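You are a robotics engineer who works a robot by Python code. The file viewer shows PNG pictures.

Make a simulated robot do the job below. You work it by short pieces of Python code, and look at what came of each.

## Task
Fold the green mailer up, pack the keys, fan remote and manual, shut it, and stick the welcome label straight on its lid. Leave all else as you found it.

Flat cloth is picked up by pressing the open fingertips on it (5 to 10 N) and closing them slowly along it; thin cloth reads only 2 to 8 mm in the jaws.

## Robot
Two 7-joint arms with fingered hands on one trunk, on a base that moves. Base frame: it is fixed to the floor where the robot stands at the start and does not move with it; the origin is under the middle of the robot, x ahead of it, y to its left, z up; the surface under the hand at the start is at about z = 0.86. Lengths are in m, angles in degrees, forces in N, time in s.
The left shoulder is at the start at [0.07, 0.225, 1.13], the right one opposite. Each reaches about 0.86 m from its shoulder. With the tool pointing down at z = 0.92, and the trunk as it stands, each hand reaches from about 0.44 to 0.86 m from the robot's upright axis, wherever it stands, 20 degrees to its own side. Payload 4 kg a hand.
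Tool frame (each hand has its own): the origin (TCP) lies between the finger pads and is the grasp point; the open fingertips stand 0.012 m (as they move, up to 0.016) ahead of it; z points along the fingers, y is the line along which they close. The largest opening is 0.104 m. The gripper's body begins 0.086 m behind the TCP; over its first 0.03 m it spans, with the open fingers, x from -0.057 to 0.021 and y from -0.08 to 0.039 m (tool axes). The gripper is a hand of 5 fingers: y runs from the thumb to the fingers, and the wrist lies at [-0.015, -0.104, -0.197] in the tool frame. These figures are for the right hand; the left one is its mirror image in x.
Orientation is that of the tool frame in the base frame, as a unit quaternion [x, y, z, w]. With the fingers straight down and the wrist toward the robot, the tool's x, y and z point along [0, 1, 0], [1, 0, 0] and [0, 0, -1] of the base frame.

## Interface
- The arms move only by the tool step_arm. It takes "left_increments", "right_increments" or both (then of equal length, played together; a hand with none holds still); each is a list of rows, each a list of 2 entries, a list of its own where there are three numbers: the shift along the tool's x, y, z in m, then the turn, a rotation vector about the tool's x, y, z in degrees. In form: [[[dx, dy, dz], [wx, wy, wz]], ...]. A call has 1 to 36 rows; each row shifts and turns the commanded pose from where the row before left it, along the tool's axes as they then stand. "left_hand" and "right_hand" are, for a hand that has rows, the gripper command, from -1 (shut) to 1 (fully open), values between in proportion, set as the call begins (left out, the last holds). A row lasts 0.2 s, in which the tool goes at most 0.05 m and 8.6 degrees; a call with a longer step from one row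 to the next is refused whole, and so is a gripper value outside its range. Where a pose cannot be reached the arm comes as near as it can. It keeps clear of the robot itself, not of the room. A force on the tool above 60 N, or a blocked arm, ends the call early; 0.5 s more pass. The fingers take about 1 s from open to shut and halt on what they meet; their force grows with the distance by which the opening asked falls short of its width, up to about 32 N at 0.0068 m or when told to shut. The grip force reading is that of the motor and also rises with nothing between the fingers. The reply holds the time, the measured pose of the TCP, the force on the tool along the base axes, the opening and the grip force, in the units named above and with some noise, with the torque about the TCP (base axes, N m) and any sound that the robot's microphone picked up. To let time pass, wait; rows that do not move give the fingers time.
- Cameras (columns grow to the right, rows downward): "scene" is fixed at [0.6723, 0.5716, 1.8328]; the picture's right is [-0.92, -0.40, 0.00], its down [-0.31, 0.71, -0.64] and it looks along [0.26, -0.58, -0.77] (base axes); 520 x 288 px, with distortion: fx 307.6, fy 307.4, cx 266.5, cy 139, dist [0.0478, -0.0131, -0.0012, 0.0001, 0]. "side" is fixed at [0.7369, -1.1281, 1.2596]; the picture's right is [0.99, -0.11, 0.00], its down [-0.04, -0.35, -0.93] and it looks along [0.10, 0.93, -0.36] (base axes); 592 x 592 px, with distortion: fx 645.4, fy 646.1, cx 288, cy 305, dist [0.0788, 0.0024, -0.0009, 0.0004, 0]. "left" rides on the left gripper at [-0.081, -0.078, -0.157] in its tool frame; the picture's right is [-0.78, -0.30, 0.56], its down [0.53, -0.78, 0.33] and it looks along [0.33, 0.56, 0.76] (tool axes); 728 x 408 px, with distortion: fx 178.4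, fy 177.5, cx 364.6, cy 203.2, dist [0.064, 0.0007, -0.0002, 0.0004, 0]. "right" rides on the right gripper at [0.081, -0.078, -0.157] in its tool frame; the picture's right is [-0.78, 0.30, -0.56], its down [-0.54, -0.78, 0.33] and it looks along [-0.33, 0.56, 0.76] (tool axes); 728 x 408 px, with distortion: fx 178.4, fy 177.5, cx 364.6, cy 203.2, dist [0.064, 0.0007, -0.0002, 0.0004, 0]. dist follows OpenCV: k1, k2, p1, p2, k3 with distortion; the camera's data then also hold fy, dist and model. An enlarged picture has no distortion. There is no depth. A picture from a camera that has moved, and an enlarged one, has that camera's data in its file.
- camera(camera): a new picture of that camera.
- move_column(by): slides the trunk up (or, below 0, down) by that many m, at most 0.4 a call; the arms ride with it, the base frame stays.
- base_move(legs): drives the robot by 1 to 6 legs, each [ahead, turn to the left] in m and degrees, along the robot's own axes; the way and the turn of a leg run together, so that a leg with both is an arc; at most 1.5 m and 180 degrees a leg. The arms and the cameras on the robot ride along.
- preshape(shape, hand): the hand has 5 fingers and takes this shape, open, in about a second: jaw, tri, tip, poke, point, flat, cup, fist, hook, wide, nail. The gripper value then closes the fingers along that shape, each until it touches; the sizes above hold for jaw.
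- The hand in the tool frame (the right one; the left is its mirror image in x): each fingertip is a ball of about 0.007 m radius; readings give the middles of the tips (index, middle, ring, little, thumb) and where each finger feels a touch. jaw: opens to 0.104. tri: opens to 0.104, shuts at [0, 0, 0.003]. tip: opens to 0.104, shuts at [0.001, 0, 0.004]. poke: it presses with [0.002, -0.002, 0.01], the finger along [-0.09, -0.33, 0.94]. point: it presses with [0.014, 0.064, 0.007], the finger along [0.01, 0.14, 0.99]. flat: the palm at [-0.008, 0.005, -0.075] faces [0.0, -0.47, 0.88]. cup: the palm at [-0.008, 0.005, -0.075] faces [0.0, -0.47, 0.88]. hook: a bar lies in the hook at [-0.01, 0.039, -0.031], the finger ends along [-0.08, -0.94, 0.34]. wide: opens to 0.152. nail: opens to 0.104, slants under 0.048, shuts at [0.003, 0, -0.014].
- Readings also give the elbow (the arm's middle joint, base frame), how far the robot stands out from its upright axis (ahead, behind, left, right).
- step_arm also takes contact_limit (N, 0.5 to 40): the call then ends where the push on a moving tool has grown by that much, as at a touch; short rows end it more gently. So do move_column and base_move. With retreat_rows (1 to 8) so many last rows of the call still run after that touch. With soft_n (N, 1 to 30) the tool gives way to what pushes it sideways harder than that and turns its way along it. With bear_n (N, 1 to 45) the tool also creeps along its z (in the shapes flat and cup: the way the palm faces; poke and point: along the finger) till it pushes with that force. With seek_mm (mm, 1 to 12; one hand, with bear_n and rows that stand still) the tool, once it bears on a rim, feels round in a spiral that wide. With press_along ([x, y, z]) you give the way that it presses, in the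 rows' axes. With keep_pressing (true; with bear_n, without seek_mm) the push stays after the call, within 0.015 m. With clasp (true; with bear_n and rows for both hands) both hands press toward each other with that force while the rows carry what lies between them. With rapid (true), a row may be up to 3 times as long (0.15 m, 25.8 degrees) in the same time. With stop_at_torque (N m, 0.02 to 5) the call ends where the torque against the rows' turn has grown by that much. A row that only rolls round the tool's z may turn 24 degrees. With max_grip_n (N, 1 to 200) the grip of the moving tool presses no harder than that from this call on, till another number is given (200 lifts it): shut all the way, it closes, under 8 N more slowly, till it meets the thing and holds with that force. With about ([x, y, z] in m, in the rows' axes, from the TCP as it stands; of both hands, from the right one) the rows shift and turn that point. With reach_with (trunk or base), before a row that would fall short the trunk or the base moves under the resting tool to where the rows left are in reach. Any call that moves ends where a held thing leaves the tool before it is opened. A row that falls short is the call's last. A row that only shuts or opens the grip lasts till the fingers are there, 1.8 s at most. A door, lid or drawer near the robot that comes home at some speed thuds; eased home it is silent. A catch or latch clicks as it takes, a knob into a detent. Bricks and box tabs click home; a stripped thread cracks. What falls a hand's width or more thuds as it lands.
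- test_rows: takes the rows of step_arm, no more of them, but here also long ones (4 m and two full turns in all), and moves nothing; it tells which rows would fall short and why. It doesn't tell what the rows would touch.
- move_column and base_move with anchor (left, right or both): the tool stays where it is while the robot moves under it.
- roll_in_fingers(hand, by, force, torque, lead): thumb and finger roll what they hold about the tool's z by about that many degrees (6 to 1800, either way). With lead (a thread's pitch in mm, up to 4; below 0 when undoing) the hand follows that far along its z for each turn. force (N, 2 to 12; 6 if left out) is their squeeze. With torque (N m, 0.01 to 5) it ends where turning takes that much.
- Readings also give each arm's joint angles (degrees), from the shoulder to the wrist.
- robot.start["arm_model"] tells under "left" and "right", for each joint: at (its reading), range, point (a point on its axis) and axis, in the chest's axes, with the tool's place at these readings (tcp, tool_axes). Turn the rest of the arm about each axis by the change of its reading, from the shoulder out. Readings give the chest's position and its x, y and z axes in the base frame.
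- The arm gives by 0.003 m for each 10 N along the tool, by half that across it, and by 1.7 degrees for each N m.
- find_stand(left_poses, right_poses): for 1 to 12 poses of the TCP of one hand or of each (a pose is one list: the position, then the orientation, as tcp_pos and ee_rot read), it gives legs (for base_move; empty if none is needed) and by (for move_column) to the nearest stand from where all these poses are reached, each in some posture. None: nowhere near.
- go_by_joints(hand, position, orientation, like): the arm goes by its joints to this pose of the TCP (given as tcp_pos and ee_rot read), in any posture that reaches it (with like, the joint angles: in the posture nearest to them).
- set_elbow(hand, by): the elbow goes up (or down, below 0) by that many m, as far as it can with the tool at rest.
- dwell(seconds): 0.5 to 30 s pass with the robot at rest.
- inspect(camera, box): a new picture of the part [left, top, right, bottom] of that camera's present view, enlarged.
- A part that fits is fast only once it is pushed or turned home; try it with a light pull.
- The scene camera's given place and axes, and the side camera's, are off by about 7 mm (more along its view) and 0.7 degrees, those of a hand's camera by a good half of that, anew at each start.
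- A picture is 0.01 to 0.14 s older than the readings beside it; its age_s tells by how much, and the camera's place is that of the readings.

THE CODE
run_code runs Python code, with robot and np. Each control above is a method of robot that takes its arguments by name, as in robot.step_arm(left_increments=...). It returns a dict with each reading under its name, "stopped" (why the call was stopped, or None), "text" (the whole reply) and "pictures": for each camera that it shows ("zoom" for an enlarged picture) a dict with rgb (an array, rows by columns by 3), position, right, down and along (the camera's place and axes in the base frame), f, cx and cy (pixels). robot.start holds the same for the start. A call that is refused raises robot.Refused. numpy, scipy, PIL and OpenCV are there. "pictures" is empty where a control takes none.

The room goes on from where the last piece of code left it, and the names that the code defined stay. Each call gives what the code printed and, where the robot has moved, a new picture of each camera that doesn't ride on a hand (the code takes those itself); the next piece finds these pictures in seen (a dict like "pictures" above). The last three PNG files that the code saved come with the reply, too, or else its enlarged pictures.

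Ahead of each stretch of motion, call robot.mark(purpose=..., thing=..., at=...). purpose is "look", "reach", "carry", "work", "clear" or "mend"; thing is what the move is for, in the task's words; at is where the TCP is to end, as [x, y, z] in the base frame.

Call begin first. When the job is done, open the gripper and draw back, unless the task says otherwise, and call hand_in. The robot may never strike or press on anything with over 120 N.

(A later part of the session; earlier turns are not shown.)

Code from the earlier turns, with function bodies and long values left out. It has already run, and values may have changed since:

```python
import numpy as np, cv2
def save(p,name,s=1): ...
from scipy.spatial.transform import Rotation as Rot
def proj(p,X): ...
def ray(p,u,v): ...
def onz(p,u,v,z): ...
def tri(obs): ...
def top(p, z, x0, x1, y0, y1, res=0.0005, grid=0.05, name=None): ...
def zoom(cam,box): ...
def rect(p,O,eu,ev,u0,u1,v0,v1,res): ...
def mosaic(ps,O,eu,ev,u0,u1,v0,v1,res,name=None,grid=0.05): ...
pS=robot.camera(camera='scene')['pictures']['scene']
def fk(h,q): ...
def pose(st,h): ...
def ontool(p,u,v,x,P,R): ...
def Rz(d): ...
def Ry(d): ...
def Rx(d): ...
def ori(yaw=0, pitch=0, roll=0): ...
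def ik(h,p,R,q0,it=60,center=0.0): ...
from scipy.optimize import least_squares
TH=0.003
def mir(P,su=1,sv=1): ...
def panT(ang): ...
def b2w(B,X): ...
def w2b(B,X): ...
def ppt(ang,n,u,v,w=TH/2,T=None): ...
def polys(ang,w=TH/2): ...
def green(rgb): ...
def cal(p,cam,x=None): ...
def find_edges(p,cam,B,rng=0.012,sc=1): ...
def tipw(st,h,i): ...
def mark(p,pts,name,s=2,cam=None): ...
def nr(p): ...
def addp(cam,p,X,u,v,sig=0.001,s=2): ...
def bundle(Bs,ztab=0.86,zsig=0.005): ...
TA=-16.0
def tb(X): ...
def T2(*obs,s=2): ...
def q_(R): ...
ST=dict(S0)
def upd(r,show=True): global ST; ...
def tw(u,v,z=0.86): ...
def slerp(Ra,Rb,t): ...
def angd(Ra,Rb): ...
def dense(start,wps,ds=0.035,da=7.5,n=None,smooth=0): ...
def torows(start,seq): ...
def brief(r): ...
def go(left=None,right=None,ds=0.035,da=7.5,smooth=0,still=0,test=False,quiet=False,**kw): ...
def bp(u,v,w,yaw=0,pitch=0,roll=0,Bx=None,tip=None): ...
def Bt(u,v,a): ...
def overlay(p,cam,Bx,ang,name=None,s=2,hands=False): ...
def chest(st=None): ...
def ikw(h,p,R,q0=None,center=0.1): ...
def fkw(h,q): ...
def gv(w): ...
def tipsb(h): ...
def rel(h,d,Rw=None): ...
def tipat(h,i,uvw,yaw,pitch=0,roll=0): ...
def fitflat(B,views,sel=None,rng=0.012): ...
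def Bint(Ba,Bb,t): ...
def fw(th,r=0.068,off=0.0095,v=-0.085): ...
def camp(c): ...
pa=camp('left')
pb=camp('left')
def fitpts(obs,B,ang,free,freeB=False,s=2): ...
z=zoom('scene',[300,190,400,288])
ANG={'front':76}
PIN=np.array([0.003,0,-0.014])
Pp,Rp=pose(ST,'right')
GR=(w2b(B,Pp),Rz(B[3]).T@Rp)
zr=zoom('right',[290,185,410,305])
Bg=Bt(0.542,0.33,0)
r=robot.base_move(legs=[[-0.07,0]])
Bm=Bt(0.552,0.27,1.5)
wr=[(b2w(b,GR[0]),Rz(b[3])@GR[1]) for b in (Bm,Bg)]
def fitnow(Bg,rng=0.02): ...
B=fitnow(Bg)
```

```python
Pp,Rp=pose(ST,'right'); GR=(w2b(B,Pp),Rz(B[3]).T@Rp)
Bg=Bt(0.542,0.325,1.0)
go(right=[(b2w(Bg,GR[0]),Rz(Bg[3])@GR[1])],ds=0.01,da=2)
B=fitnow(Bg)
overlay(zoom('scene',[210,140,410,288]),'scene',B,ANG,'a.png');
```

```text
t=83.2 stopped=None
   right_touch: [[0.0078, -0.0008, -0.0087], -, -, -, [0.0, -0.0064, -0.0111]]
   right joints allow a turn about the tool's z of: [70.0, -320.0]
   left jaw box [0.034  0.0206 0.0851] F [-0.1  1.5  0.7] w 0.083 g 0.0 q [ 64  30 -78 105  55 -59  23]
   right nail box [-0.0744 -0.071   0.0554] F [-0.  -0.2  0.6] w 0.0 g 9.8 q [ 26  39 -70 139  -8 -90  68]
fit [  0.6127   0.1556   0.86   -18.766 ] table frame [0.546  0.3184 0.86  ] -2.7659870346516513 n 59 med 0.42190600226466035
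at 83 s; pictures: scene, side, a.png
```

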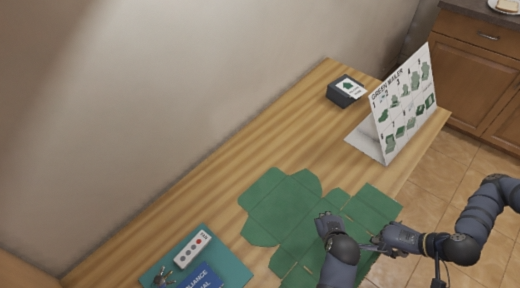

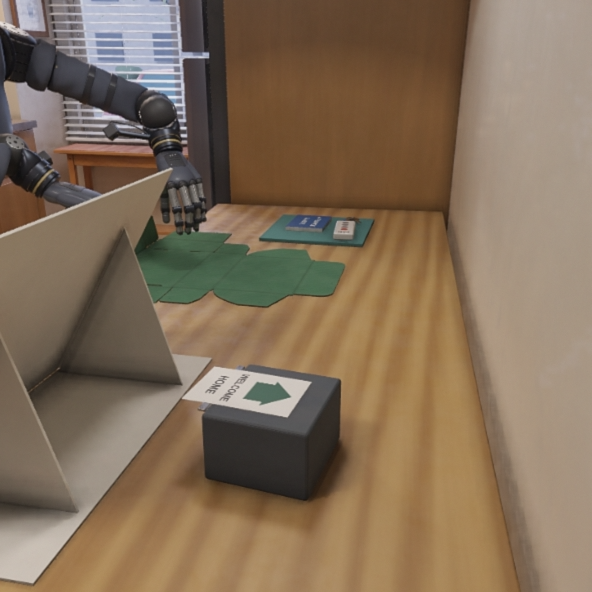

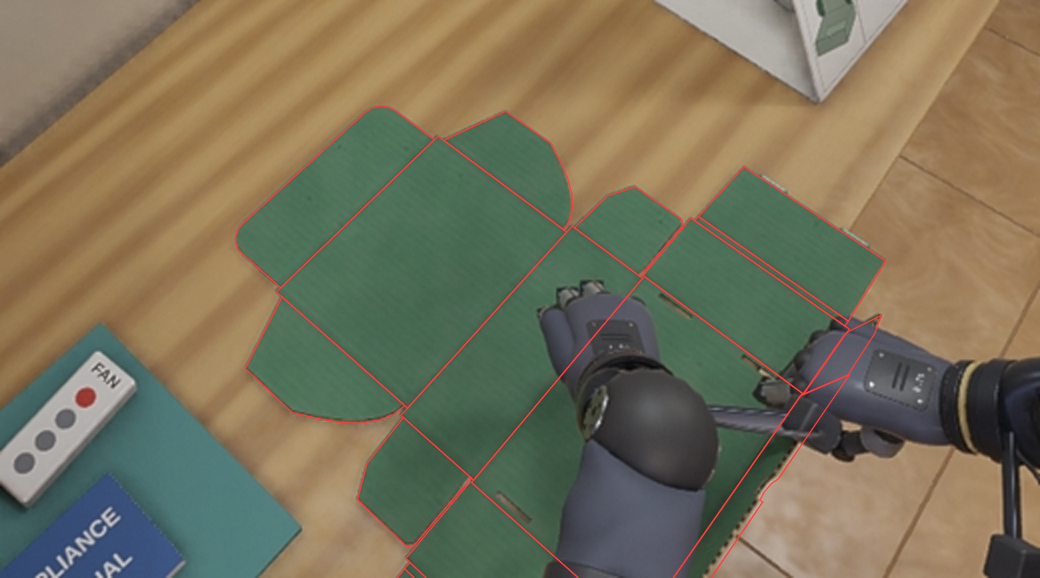

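```python
r=robot.preshape(shape='nail',hand='left'); upd(r,False)
EDGE0=tw(0.5,0.32,0.86); EAX=Rz(TA)[:,1]
def tiltpose(P,R,a,rot=1.0):
    M=Rot.from_rotvec(-EAX*np.radians(a)).as_matrix(); M2=Rot.from_rotvec(-EAX*np.radians(a*rot)).as_matrix()
    pin=P+R@PIN; R2=M2@R; return EDGE0+M@(pin-EDGE0)-R2@PIN,R2
PR0=pose(ST,'right')
TIl=np.array([-0.0006,0.028,-0.0142])
wl=[bp(0.15,0.14,0.13,-25,-5),bp(0.29,0.135,0.12,-15,-12,tip=TIl)]
wr=[tiltpose(*PR0,a,0.5) for a in (4,8,12,17)]
go(left=wl,right=wr,smooth=1,ds=0.025,test=True)
robot.mark(purpose='reach',thing='lid of the green mailer',at=wl[-1][0].tolist())
go(left=wl,right=wr,smooth=1,ds=0.025,left_hand=gv(0.042),still=3)
print(ST['left_fingertips'])
za=zoom('side',[130,170,380,330]); save(za,'a.png',2)
pl=camp('left'); save(pl,'b.png',2)
zs=zoom('scene',[215,140,365,270]); save(zs,'c.png',2)
```

```text
12 rows: every row is in reach
left fingertips at the last pose, as now bent (base frame): [[0.953, 0.176, 0.959], [0.915, 0.212, 1.015], [0.923, 0.226, 1.023], [0.929, 0.236, 1.028], [0.858, 0.24, 0.983]]
right fingertips at the last pose, as now bent (base frame): [[0.497, 0.131, 0.914], [0.475, 0.122, 0.954], [0.469, 0.107, 0.961], [0.465, 0.096, 0.966], [0.483, 0.132, 0.91]]
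t=87.3 stopped=None
   left_mean force: [0.25, 0.06, -0.23]
   right_mean force: [-0.38, -0.5, 4.11]
   right_touch: [[0.0084, -0.0009, -0.008], -, -, -, [0.0024, -0.0069, -0.0161]]
   left joints allow a turn about the tool's z of: [10.0, -50.0]
   right joints allow a turn about the tool's z of: [80.0, -300.0]
   left nail box [0.2618 0.1458 0.1139] F [-0.5 -0.2  0.5] w 0.0422 g 0.0 q [ 79   7 -71  33  67 -65   6]
   right nail box [-0.099  -0.0629  0.042 ] F [-0.9 -0.4  3.9] w 0.0 g 10.3 q [ 20  40 -77 139 -27 -86  72]
[[-0.0013, 0.0276, -0.0137], [0.0093, -0.0043, -0.0469], [0.0247, -0.0063, -0.0553], [0.0371, -0.0074, -0.0607], [-0.0012, -0.0293, -0.0149]]
at 87 s; pictures: scene, side, a.png, b.png, c.png
```

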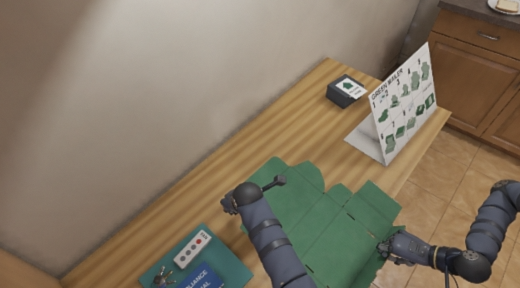

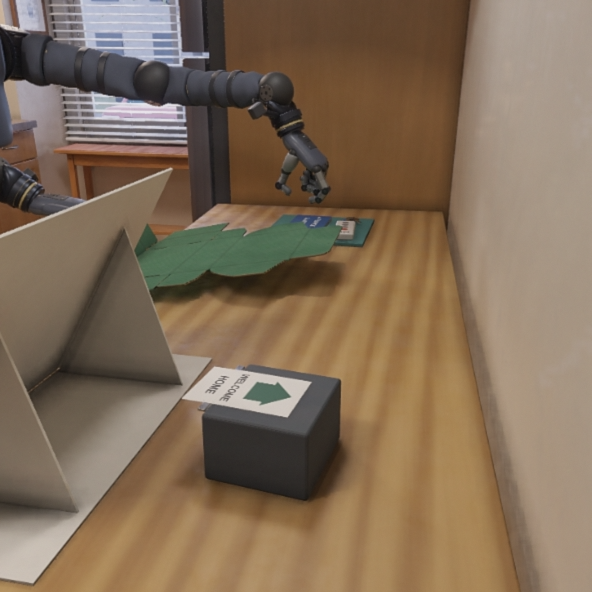

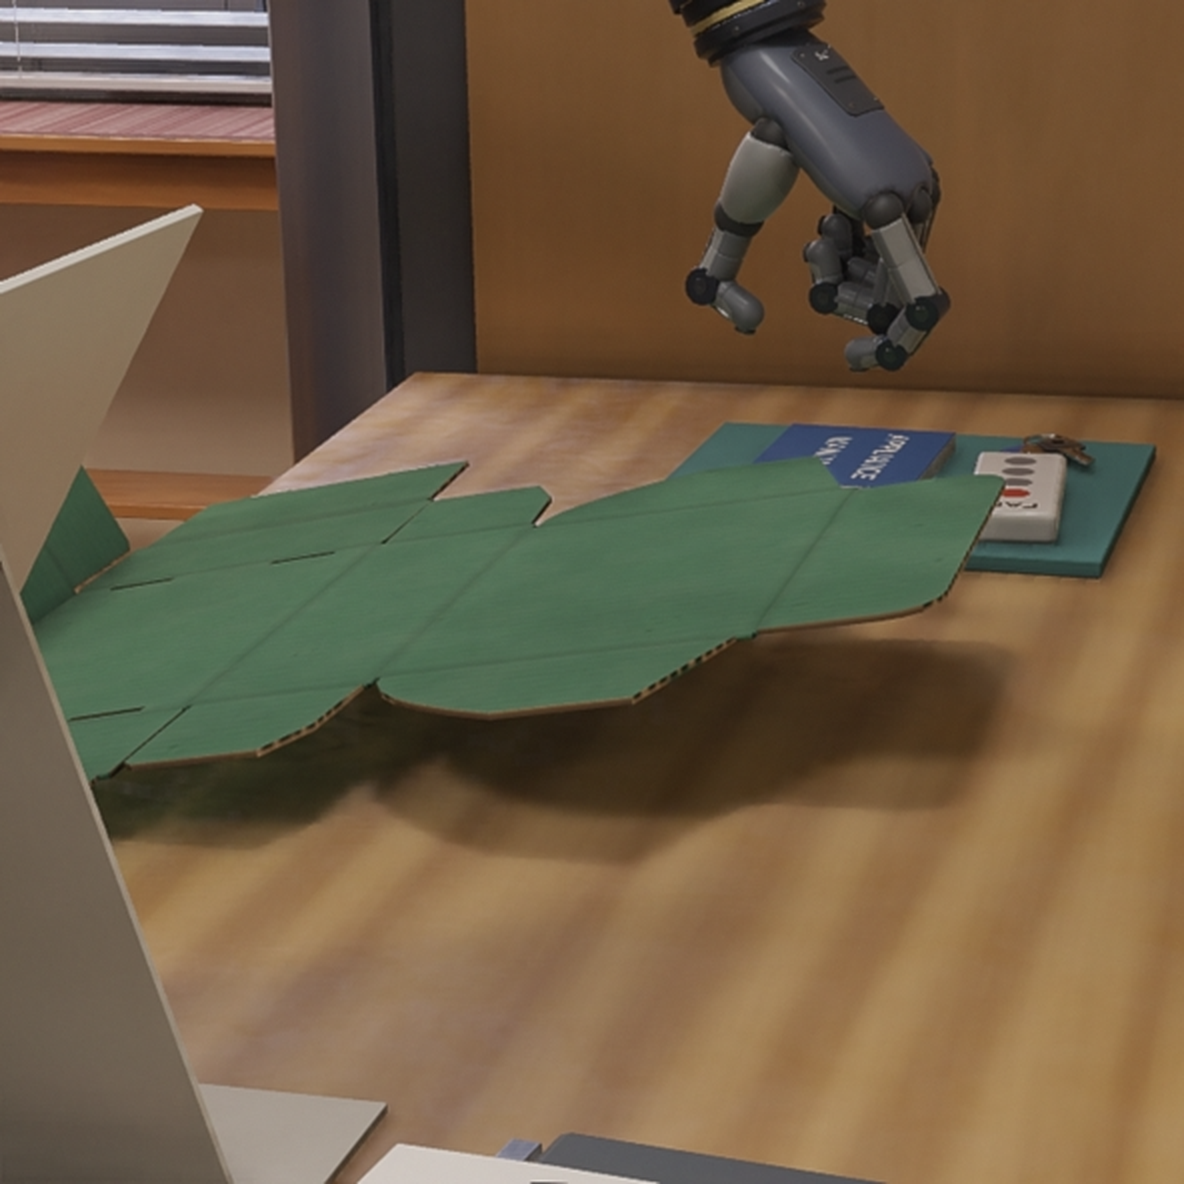

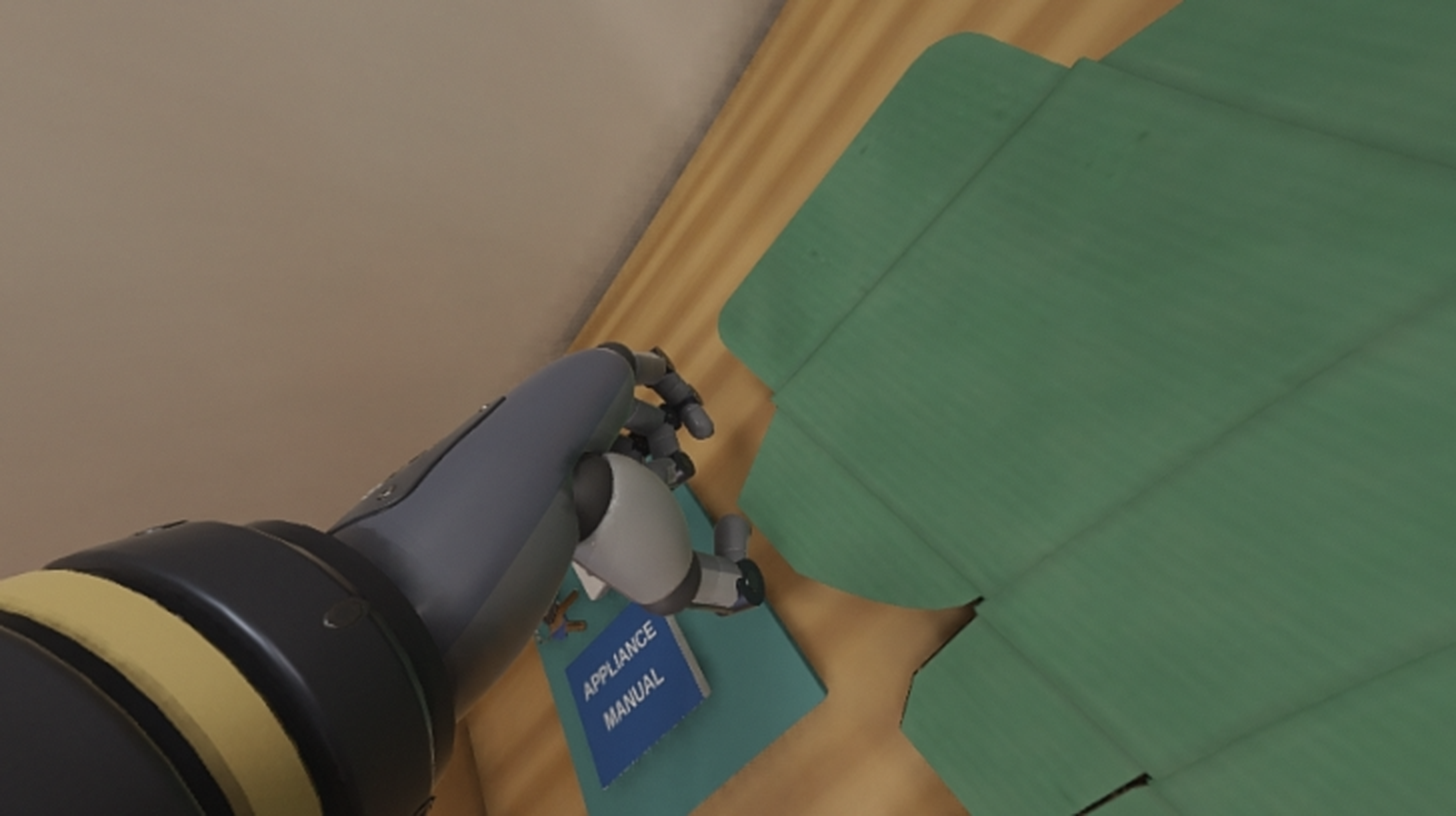

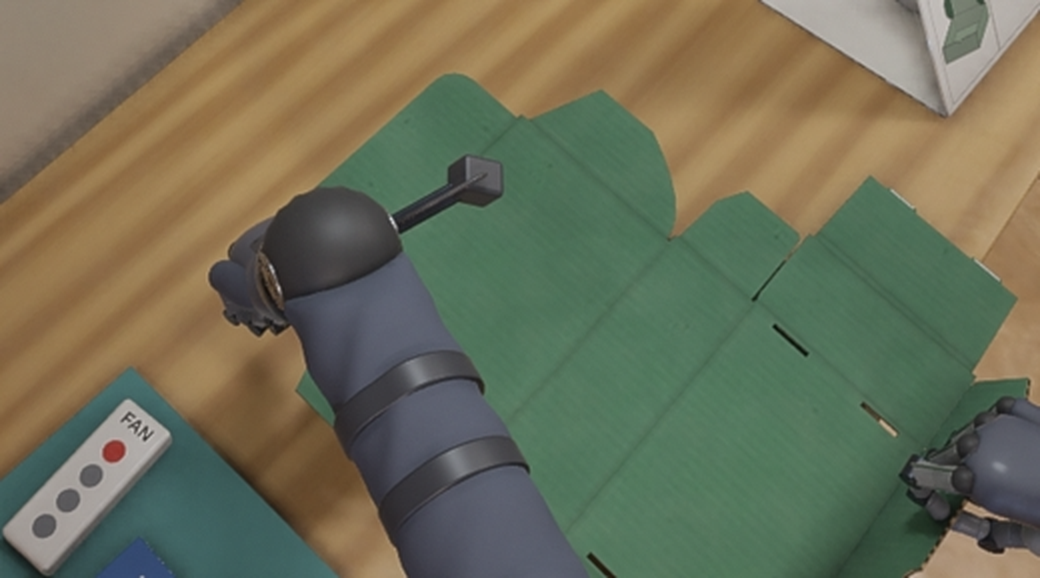

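```python
for n,a,b in (('lid corner',(773,403),(860,489)),('dust corner',(738,500),(820,459)),('lid hinge',(982,598),(535,526)),('back crease',(1148,776),(386,541)),('lid corner R',(1082,58),(752,634))):
    X,r=T2(('left',pl,*a),('side',za,*b)); print(n,w2b(B,X),r)
print(tipsb('left'))
```

```text
lid corner [0.293  0.1087 0.0668] [0.0027 0.0027]
dust corner [0.2645 0.1697 0.0647] [0.0012 0.0012]
lid hinge [0.1486 0.107  0.0437] [0.0003 0.0003]
back crease [0.0758 0.1141 0.0308] [0.0004 0.0004]
lid corner R [ 0.2944 -0.1065  0.0664] [0.0005 0.0005]
[[0.2903 0.1368 0.1216]
 [0.2696 0.1533 0.1607]
 [0.2734 0.1683 0.1693]
 [0.2767 0.1802 0.1748]
 [0.2368 0.1513 0.1345]]
at 87 s; pictures: none, as the robot has not moved
```

```python
TIl=np.array(ST['left_fingertips'][0])
wl=[bp(0.292,0.137,0.075,-15,-15,tip=TIl),bp(0.290,0.137,0.0555,-15,-16,tip=TIl),bp(0.268,0.135,0.0545,-15,-16,tip=TIl),bp(0.267,0.135,0.058,-15,-15,tip=TIl)]
go(left=wl,ds=0.012,test=True)
go(left=wl,ds=0.012,still=2)
print(tipsb('left'))
save(zoom('side',[250,200,360,290]),'a.png',2); save(zoom('left',[300,170,430,300]),'b.png',2)
```

```text
9 rows: left hand would fall short: row 6 (row 6: the arm is stretched; short by 0.009 m and 0.0 degrees; another posture of the arm reaches the last pose; with reach_with the robot looks for a place from which the rows are in reach)
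left fingertips at the last pose, as now bent (base frame): [[0.908, 0.195, 0.917], [0.895, 0.216, 0.957], [0.904, 0.23, 0.966], [0.911, 0.239, 0.972], [0.863, 0.226, 0.933]]
t=88.7 stopped=None
   left hand out of reach, approached as far as the arm can: row 5 (row 5: the arm is stretched; short by 0.007 m and 0.0 degrees)
   right_touch: [[0.007, -0.0005, -0.0084], -, -, -, [0.0017, -0.0068, -0.0157]]
   left joints allow a turn about the tool's z of: [0.0, -30.0]
   left nail box [0.2595 0.1459 0.0654] F [ 1.1 -1.   0.3] w 0.0422 g 0.0 q [ 79  -5 -68   8  69 -60  -8]
   right nail box [-0.0992 -0.0629  0.042 ] F [-0.6 -0.3  4.1] w 0.0 g 10.0 q [ 20  40 -77 139 -27 -86  72]
[[0.2883 0.1368 0.0714]
 [0.2697 0.1527 0.1118]
 [0.2739 0.1675 0.1205]
 [0.2775 0.1794 0.126 ]
 [0.2356 0.151  0.0874]]
at 89 s; pictures: scene, side, a.png, b.png
```

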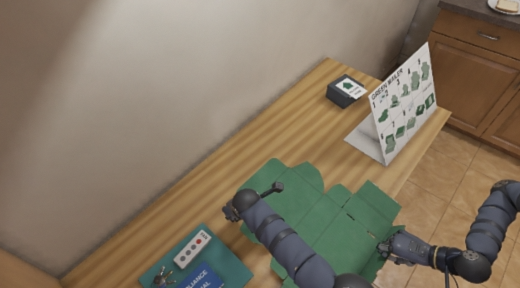

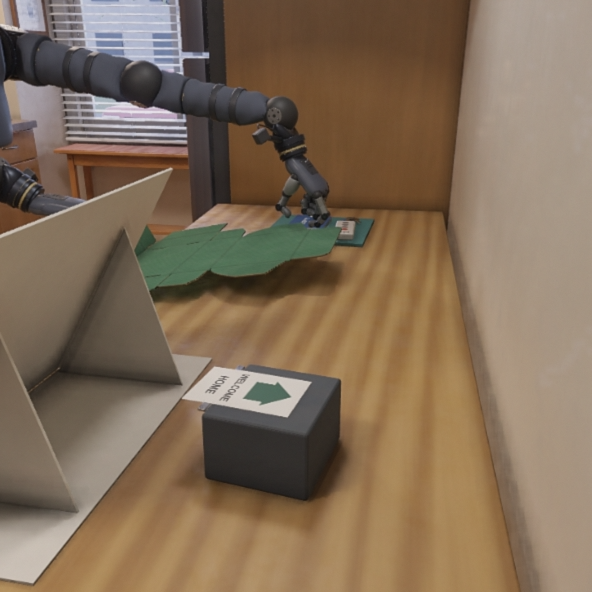

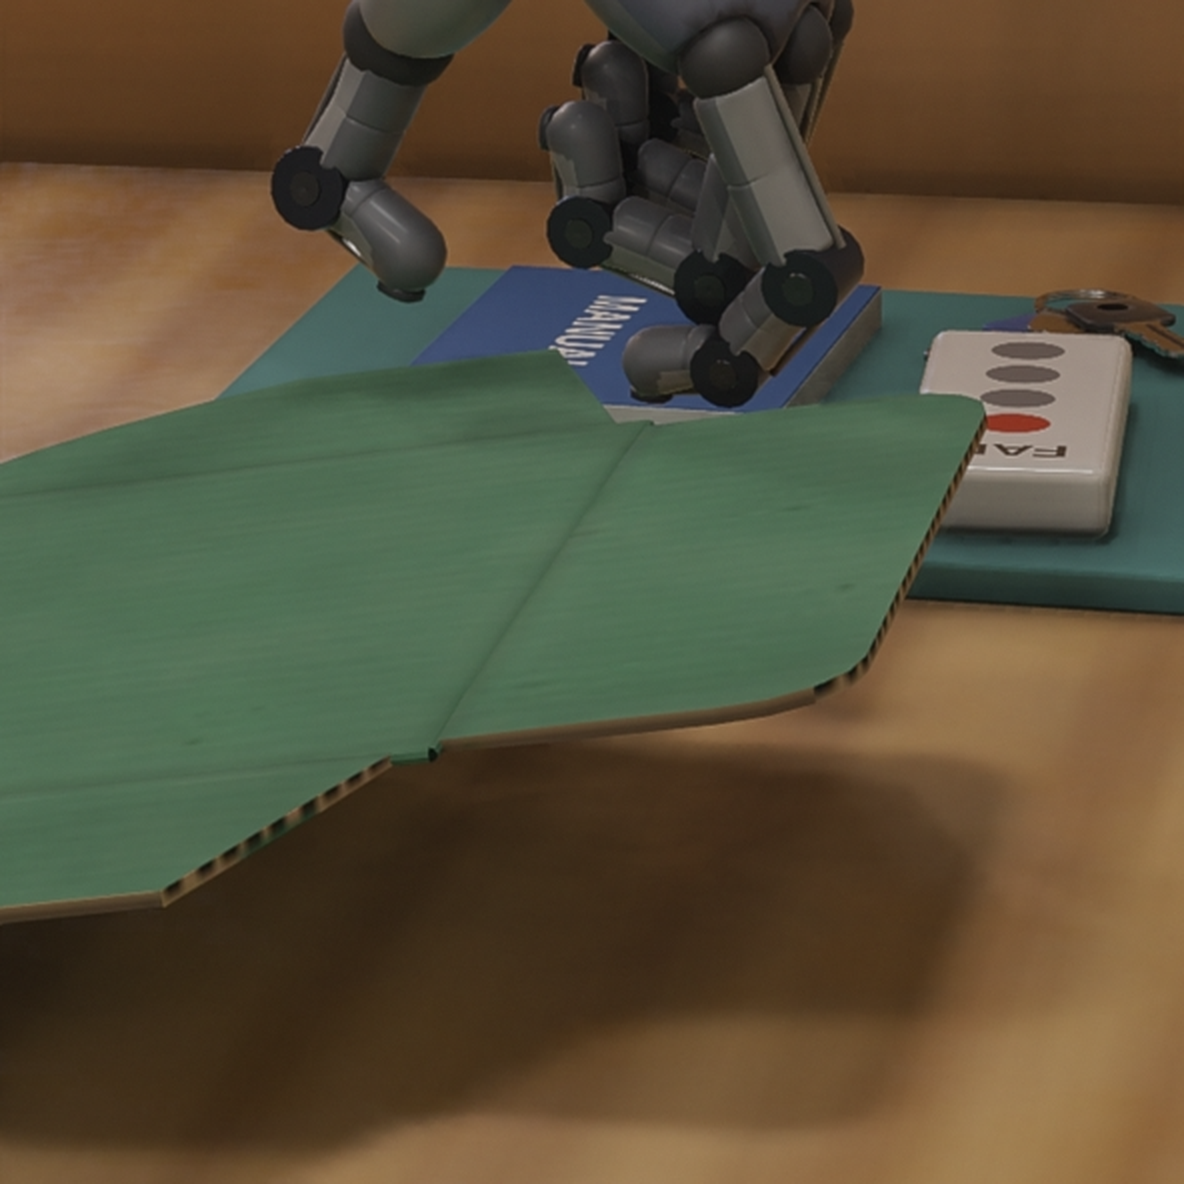

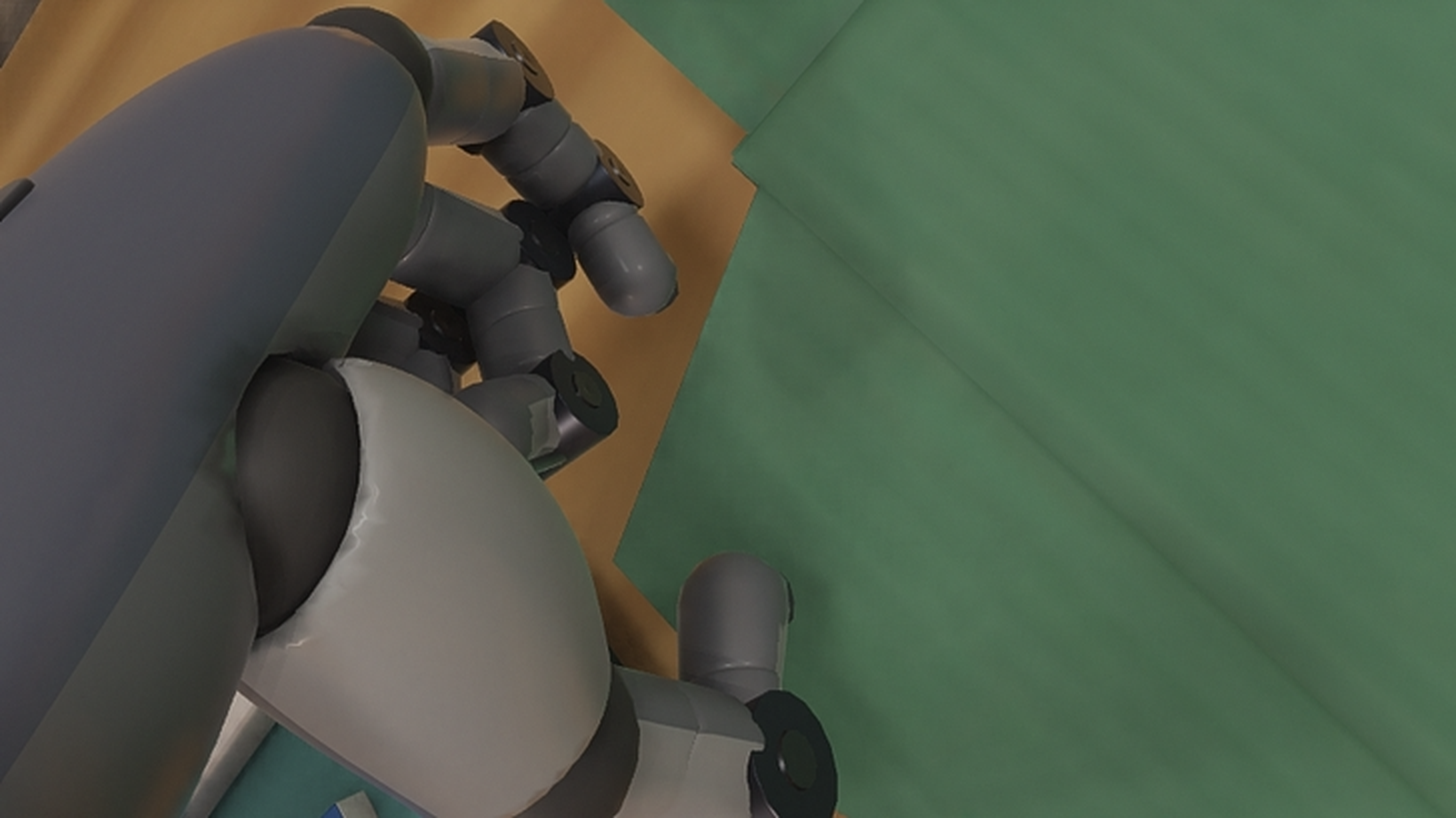

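```python
CMD={}
def go(left=None,right=None,ds=0.035,da=7.5,smooth=0,still=0,test=False,quiet=False,start={},check=True,**kw):
    W={h:w for h,w in (('left',left),('right',right)) if w is not None}
    S={h:start.get(h) or pose(ST,h) for h in W}
    seq={h:dense(S[h],w,ds,da,smooth=smooth) for h,w in W.items()}
    n=max(len(s) for s in seq.values())
    if smooth: seq={h:dense(S[h],w,ds,da,n=n,smooth=smooth) for h,w in W.items()}
    args={}
    for h,s in seq.items():
        rows=torows(S[h],s); rows+=[[[0,0,0],[0,0,0]]]*(n+still-len(rows)); args[h+'_increments']=rows
    if test or (check and n>1):
        r=robot.test_rows(**args)
        if test: print(n,'rows:',r['text'].split('\n')[0]); return r
        if 'every row is in reach' not in r['text']: print(r['text']); raise RuntimeError('not in reach; nothing moved')
    r=robot.step_arm(**args,**kw); upd(r,False)
    for h in W: CMD[h]=W[h][-1]
    if not quiet: brief(r)
    return r
def pressed(h,F):
    P,R=pose(ST,h); return (P+np.array([0,0,-0.00064*F]),R)
go(right=[tiltpose(*PR0,20.5,0.5)],start={'right':tiltpose(*PR0,17,0.5)},ds=0.002,still=2)
za=zoom('side',[250,200,360,290]); pl=zoom('left',[300,170,430,300]); save(za,'a.png',2); save(pl,'b.png',2)
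print(tipsb('left'))
```

```text
t=89.8 stopped=None
   left_mean force: [-0.42, 0.11, 0.32]
   right_mean force: [-0.53, -0.15, 3.96]
   right_touch: [[0.0078, -0.0009, -0.0081], -, -, -, [0.0015, -0.0061, -0.0156]]
   right joints allow a turn about the tool's z of: [80.0, -290.0]
   left nail box [0.2595 0.1455 0.0655] F [0.3 0.3 0.6] w 0.0422 g 0.1 q [ 78  -5 -68   8  69 -60  -7]
   right nail box [-0.1015 -0.065   0.0398] F [-0.1 -1.4  4.2] w 0.0 g 10.1 q [ 19  41 -78 138 -31 -85  73]
[[0.2884 0.1364 0.0714]
 [0.2699 0.1523 0.1119]
 [0.2741 0.1671 0.1205]
 [0.2777 0.179  0.1261]
 [0.2357 0.1506 0.0876]]
at 90 s; pictures: scene, side, a.png, b.png
```

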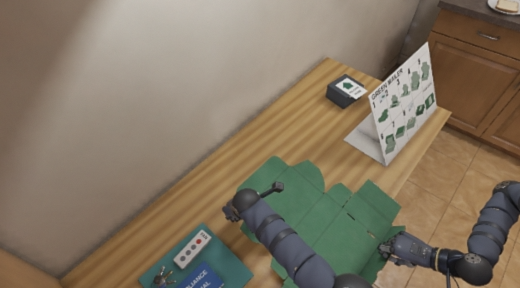

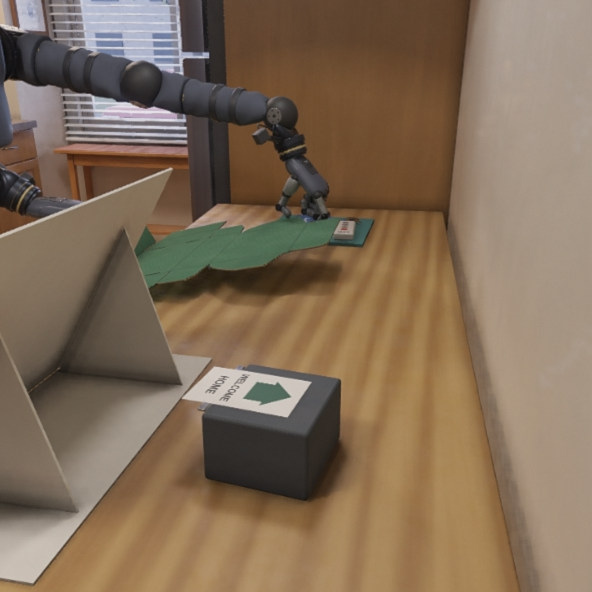

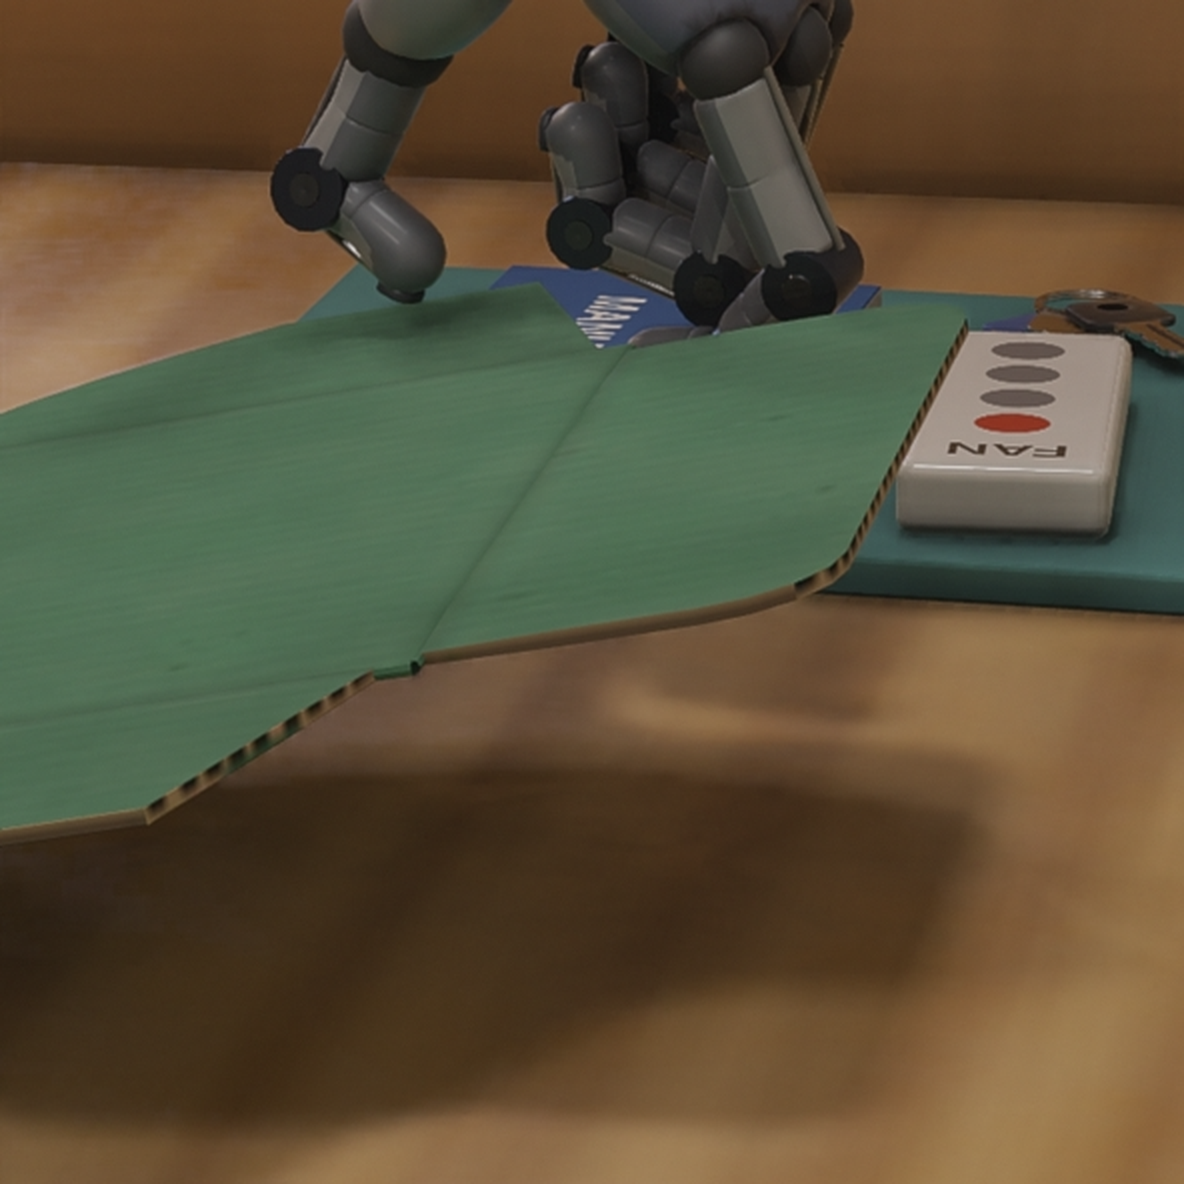

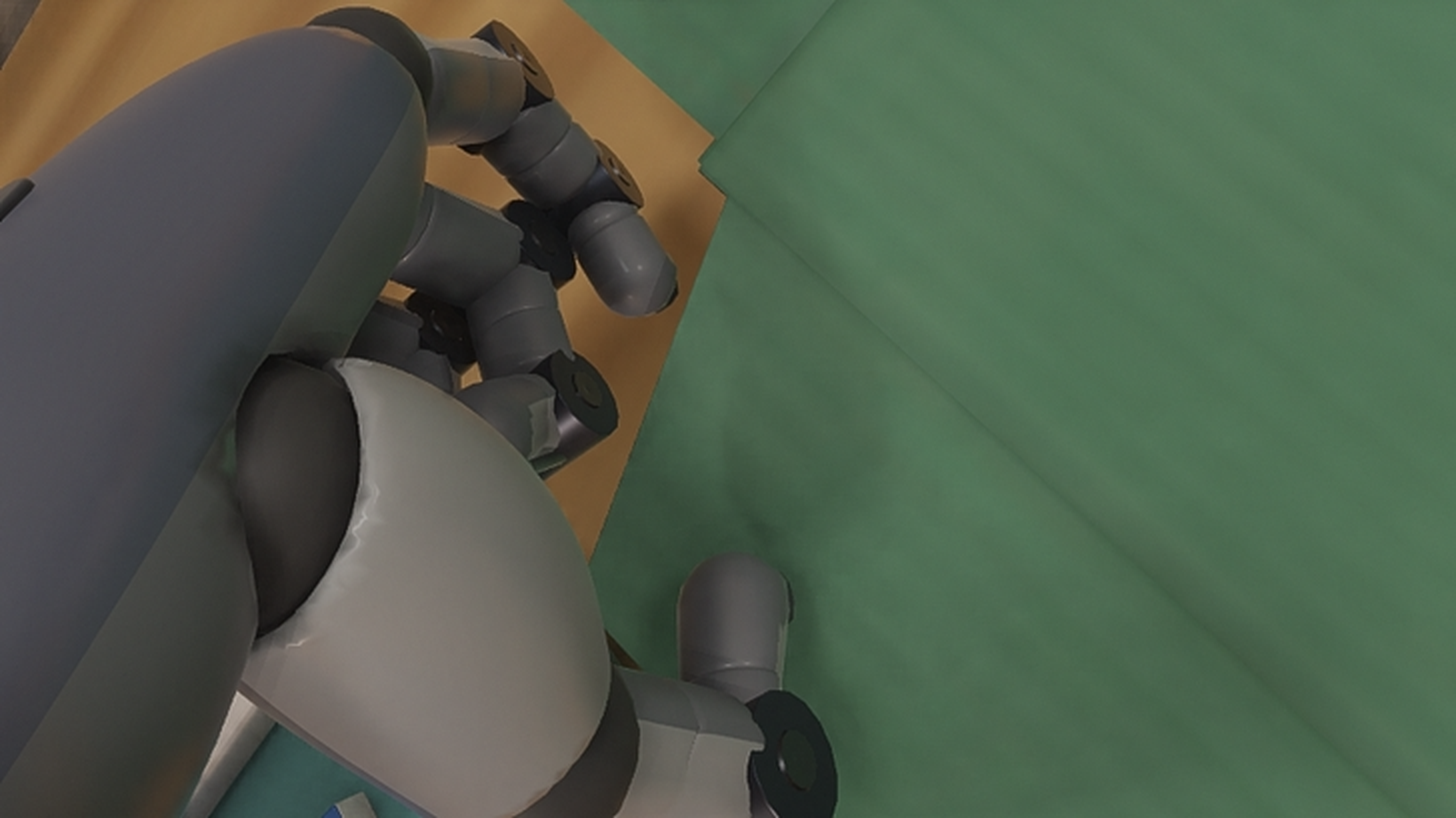

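```python
go(left=[bp(0.278,0.136,0.0665,-15,-15,tip=TIl),bp(0.262,0.135,0.065,-15,-15,tip=TIl)],ds=0.008)
print(tipsb('left'))
if abs(tipsb('left')[0,0]-0.262)<0.005:
    go(right=[tiltpose(*PR0,a,0.5) for a in (15,10,5,1)],start={'right':tiltpose(*PR0,20.5,0.5)},ds=0.008,still=2)
za=zoom('side',[130,170,380,330]); pl=camp('left'); save(za,'a.png',2); save(pl,'b.png',2)
```

```text
t=91.2 stopped=None
   left_touch: [[-0.0006, 0.0297, -0.02], [0.0085, 0.0264, -0.0221], -, -, -]
   right_touch: [[0.008, -0.0003, -0.0077], -, -, -, [0.0022, -0.0056, -0.0163]]
   left joints allow a turn about the tool's z of: [20.0, -50.0]
   left nail box [0.2341 0.1429 0.0577] F [1.7 0.5 0.3] w 0.0424 g 0.0 q [ 74  10 -76  39  67 -63  11]
   right nail box [-0.1021 -0.0648  0.0396] F [-1.7 -0.8  4.6] w 0.0 g 10.4 q [ 19  41 -79 138 -31 -86  74]
[[0.265  0.1345 0.0642]
 [0.2451 0.1487 0.1038]
 [0.2481 0.1646 0.1129]
 [0.2516 0.1765 0.1184]
 [0.21   0.1481 0.0795]]
t=92.5 stopped=None
   left_mean force: [1.12, 0.61, -0.02]
   left_touch: [[-0.0011, 0.0255, -0.0191], [0.0086, 0.0257, -0.0232], -, -, -]
   right_mean force: [-1.55, -0.64, -0.68]
   right_touch: [[0.0065, -0.0018, -0.0126], -, -, -, [-0.0009, -0.0056, -0.0092]]
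   right joints allow a turn about the tool's z of: [70.0, -320.0]
   left nail box [0.2331 0.1424 0.0575] F [ 1.6  0.9 -0.6] w 0.0419 g 0.0 q [ 74  10 -76  39  68 -63  11]
   right nail box [-0.0838 -0.0611  0.0563] F [-1.6 -1.  -1.2] w 0.0 g 10.1 q [ 26  39 -70 139  -9 -90  68]
at 93 s; pictures: scene, side, a.png, b.png
```

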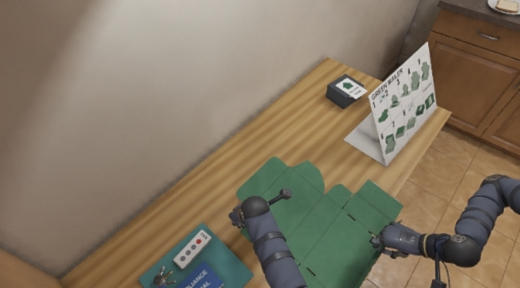

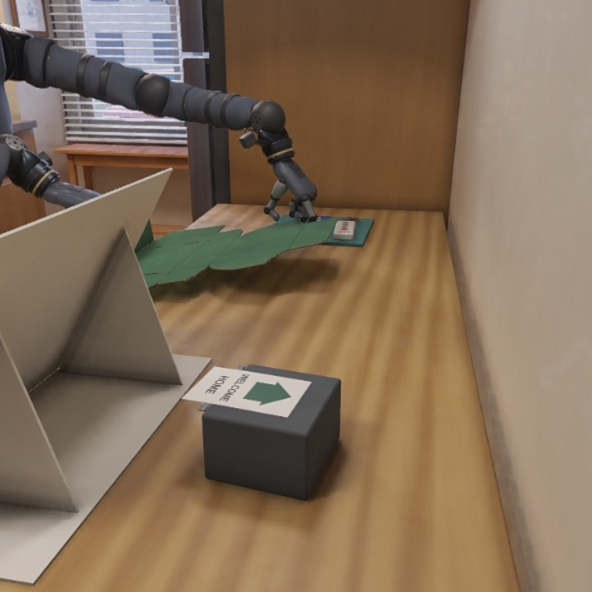

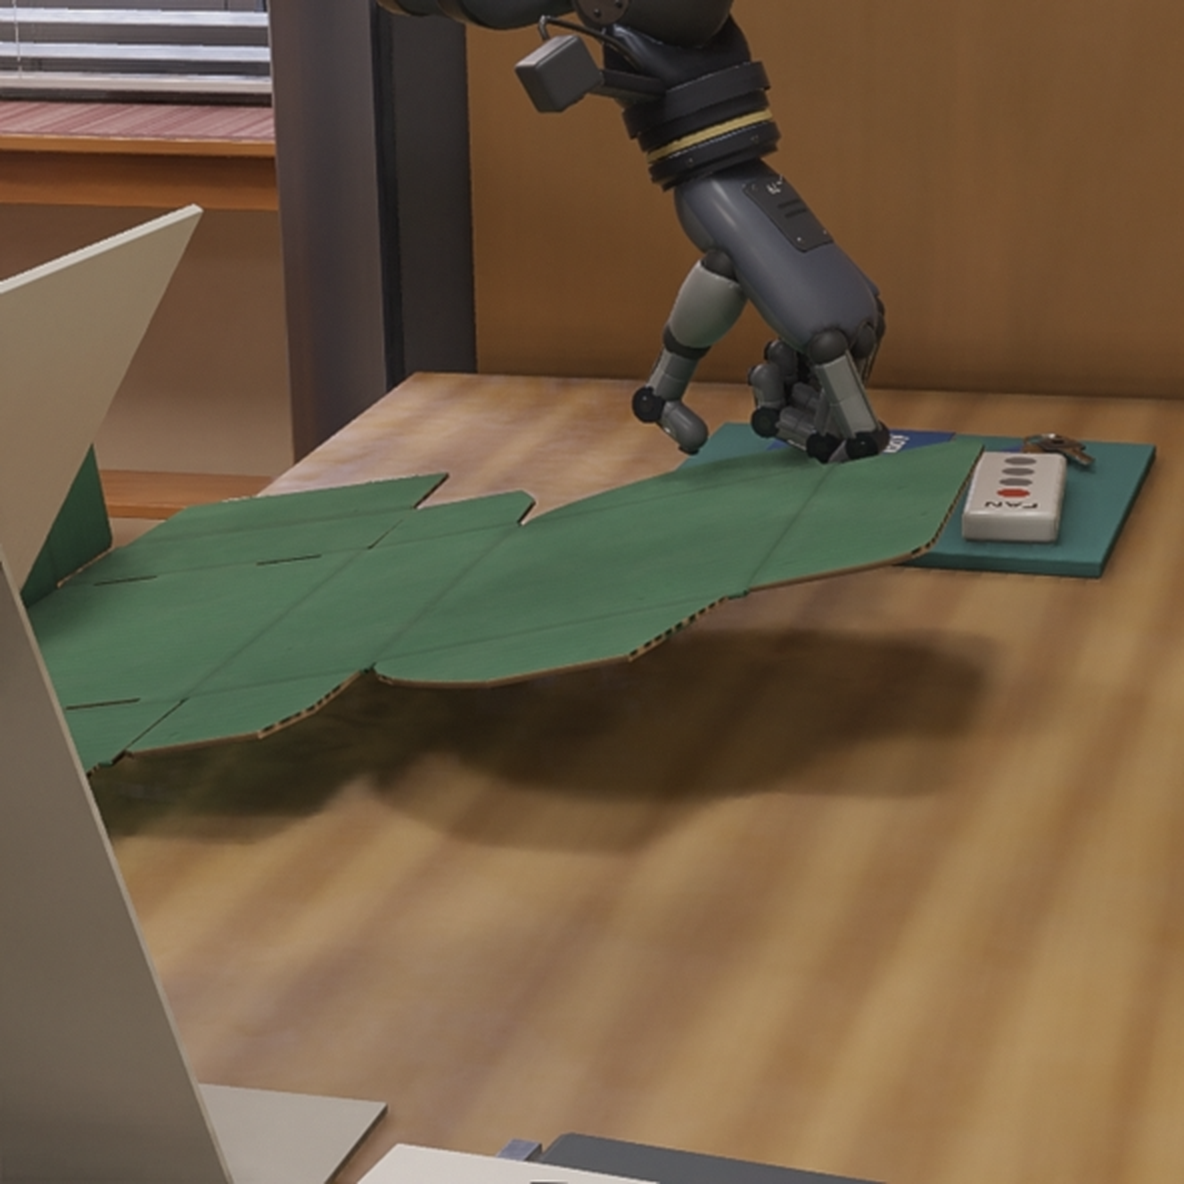

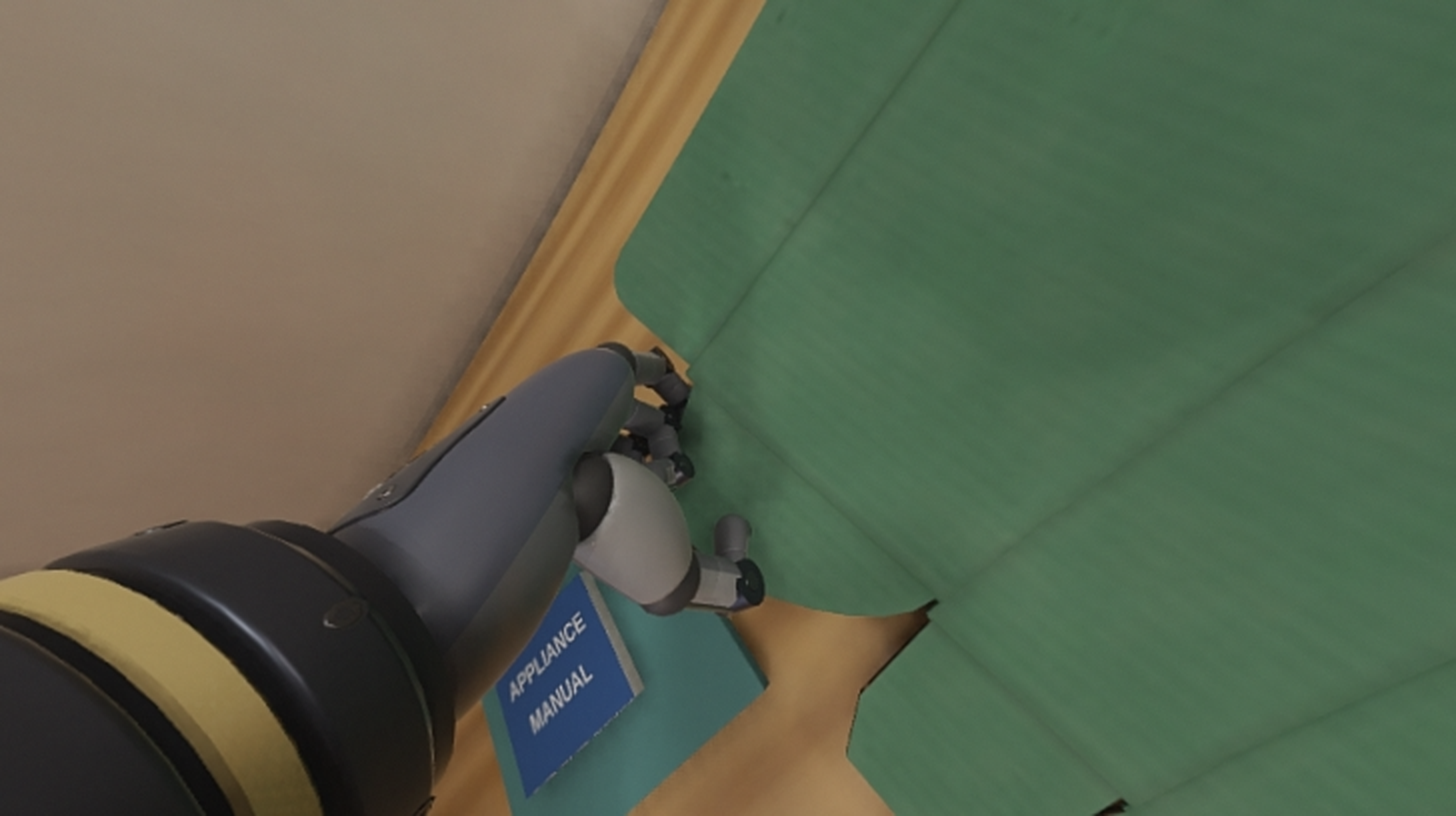

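```python
robot.mark(purpose='reach',thing='floor of the green mailer',at=bp(-0.012,-0.04,0.014)[0].tolist())
go(left=[rel('left',[0.0035,0,-0.022])],ds=0.008,quiet=True); print(ST.get('left_touch'),ST['left_wrist_force'])
go(right=[pose(ST,'right')],right_hand=gv(0.09),max_grip_n=200,quiet=True)
go(right=[rel('right',[0.005,0,0.04]),bp(-0.03,-0.045,0.10,40,5),bp(-0.012,-0.04,0.055,60,0),bp(-0.012,-0.04,0.024,60,0)],smooth=1,ds=0.025,quiet=True)
go(right=[pose(ST,'right')],still=6,bear_n=16,keep_pressing=True)
print(tipsb('right'),tipsb('left'))
za=zoom('side',[130,170,380,330]); pl=camp('left'); pr=camp('right'); save(za,'a.png',2); save(pl,'b.png',2); overlay(pr,'right',B,{'front':76,'back':12,'lid':3},'c.png');
```

```text
[[-0.0006, 0.0265, -0.0189], [0.009, 0.0255, -0.0238], None, None, None] [0.7, 0.2, -0.3]
t=99.8 stopped=None
   left_mean force: [-0.14, -0.03, -1.17]
   left_touch: [[-0.0021, 0.0243, -0.0195], -, -, -, -]
   right_mean force: [-0.45, -0.41, 10.85]
   right_still pressing with: 16
   right_touch: [[0.0018, 0.0561, 0.0107], -, -, -, [0.0021, -0.0587, 0.0085]]
   right joints allow a turn about the tool's z of: [110.0, -190.0]
   left nail box [0.2359 0.143  0.0363] F [-0.4  0.2 -0.8] w 0.0423 g 0.1 q [ 73   7 -76  34  67 -60   8]
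   right nail box [-0.0106 -0.0406  0.0126] F [ 0.  -1.3 15.7] w 0.0909 g 0.3 q [ 44  42 -69 112  51 -54   8]
[[ 0.0149  0.0043  0.0082]
 [-0.005  -0.0492  0.0593]
 [ 0.0069 -0.0599  0.0681]
 [ 0.016  -0.0664  0.0741]
 [-0.0373 -0.0868  0.0097]] [[0.265  0.1343 0.0429]
 [0.2466 0.149  0.0827]
 [0.2501 0.1647 0.0914]
 [0.2536 0.1765 0.0969]
 [0.2119 0.1482 0.0582]]
at 100 s; pictures: scene, side, a.png, b.png, c.png
```

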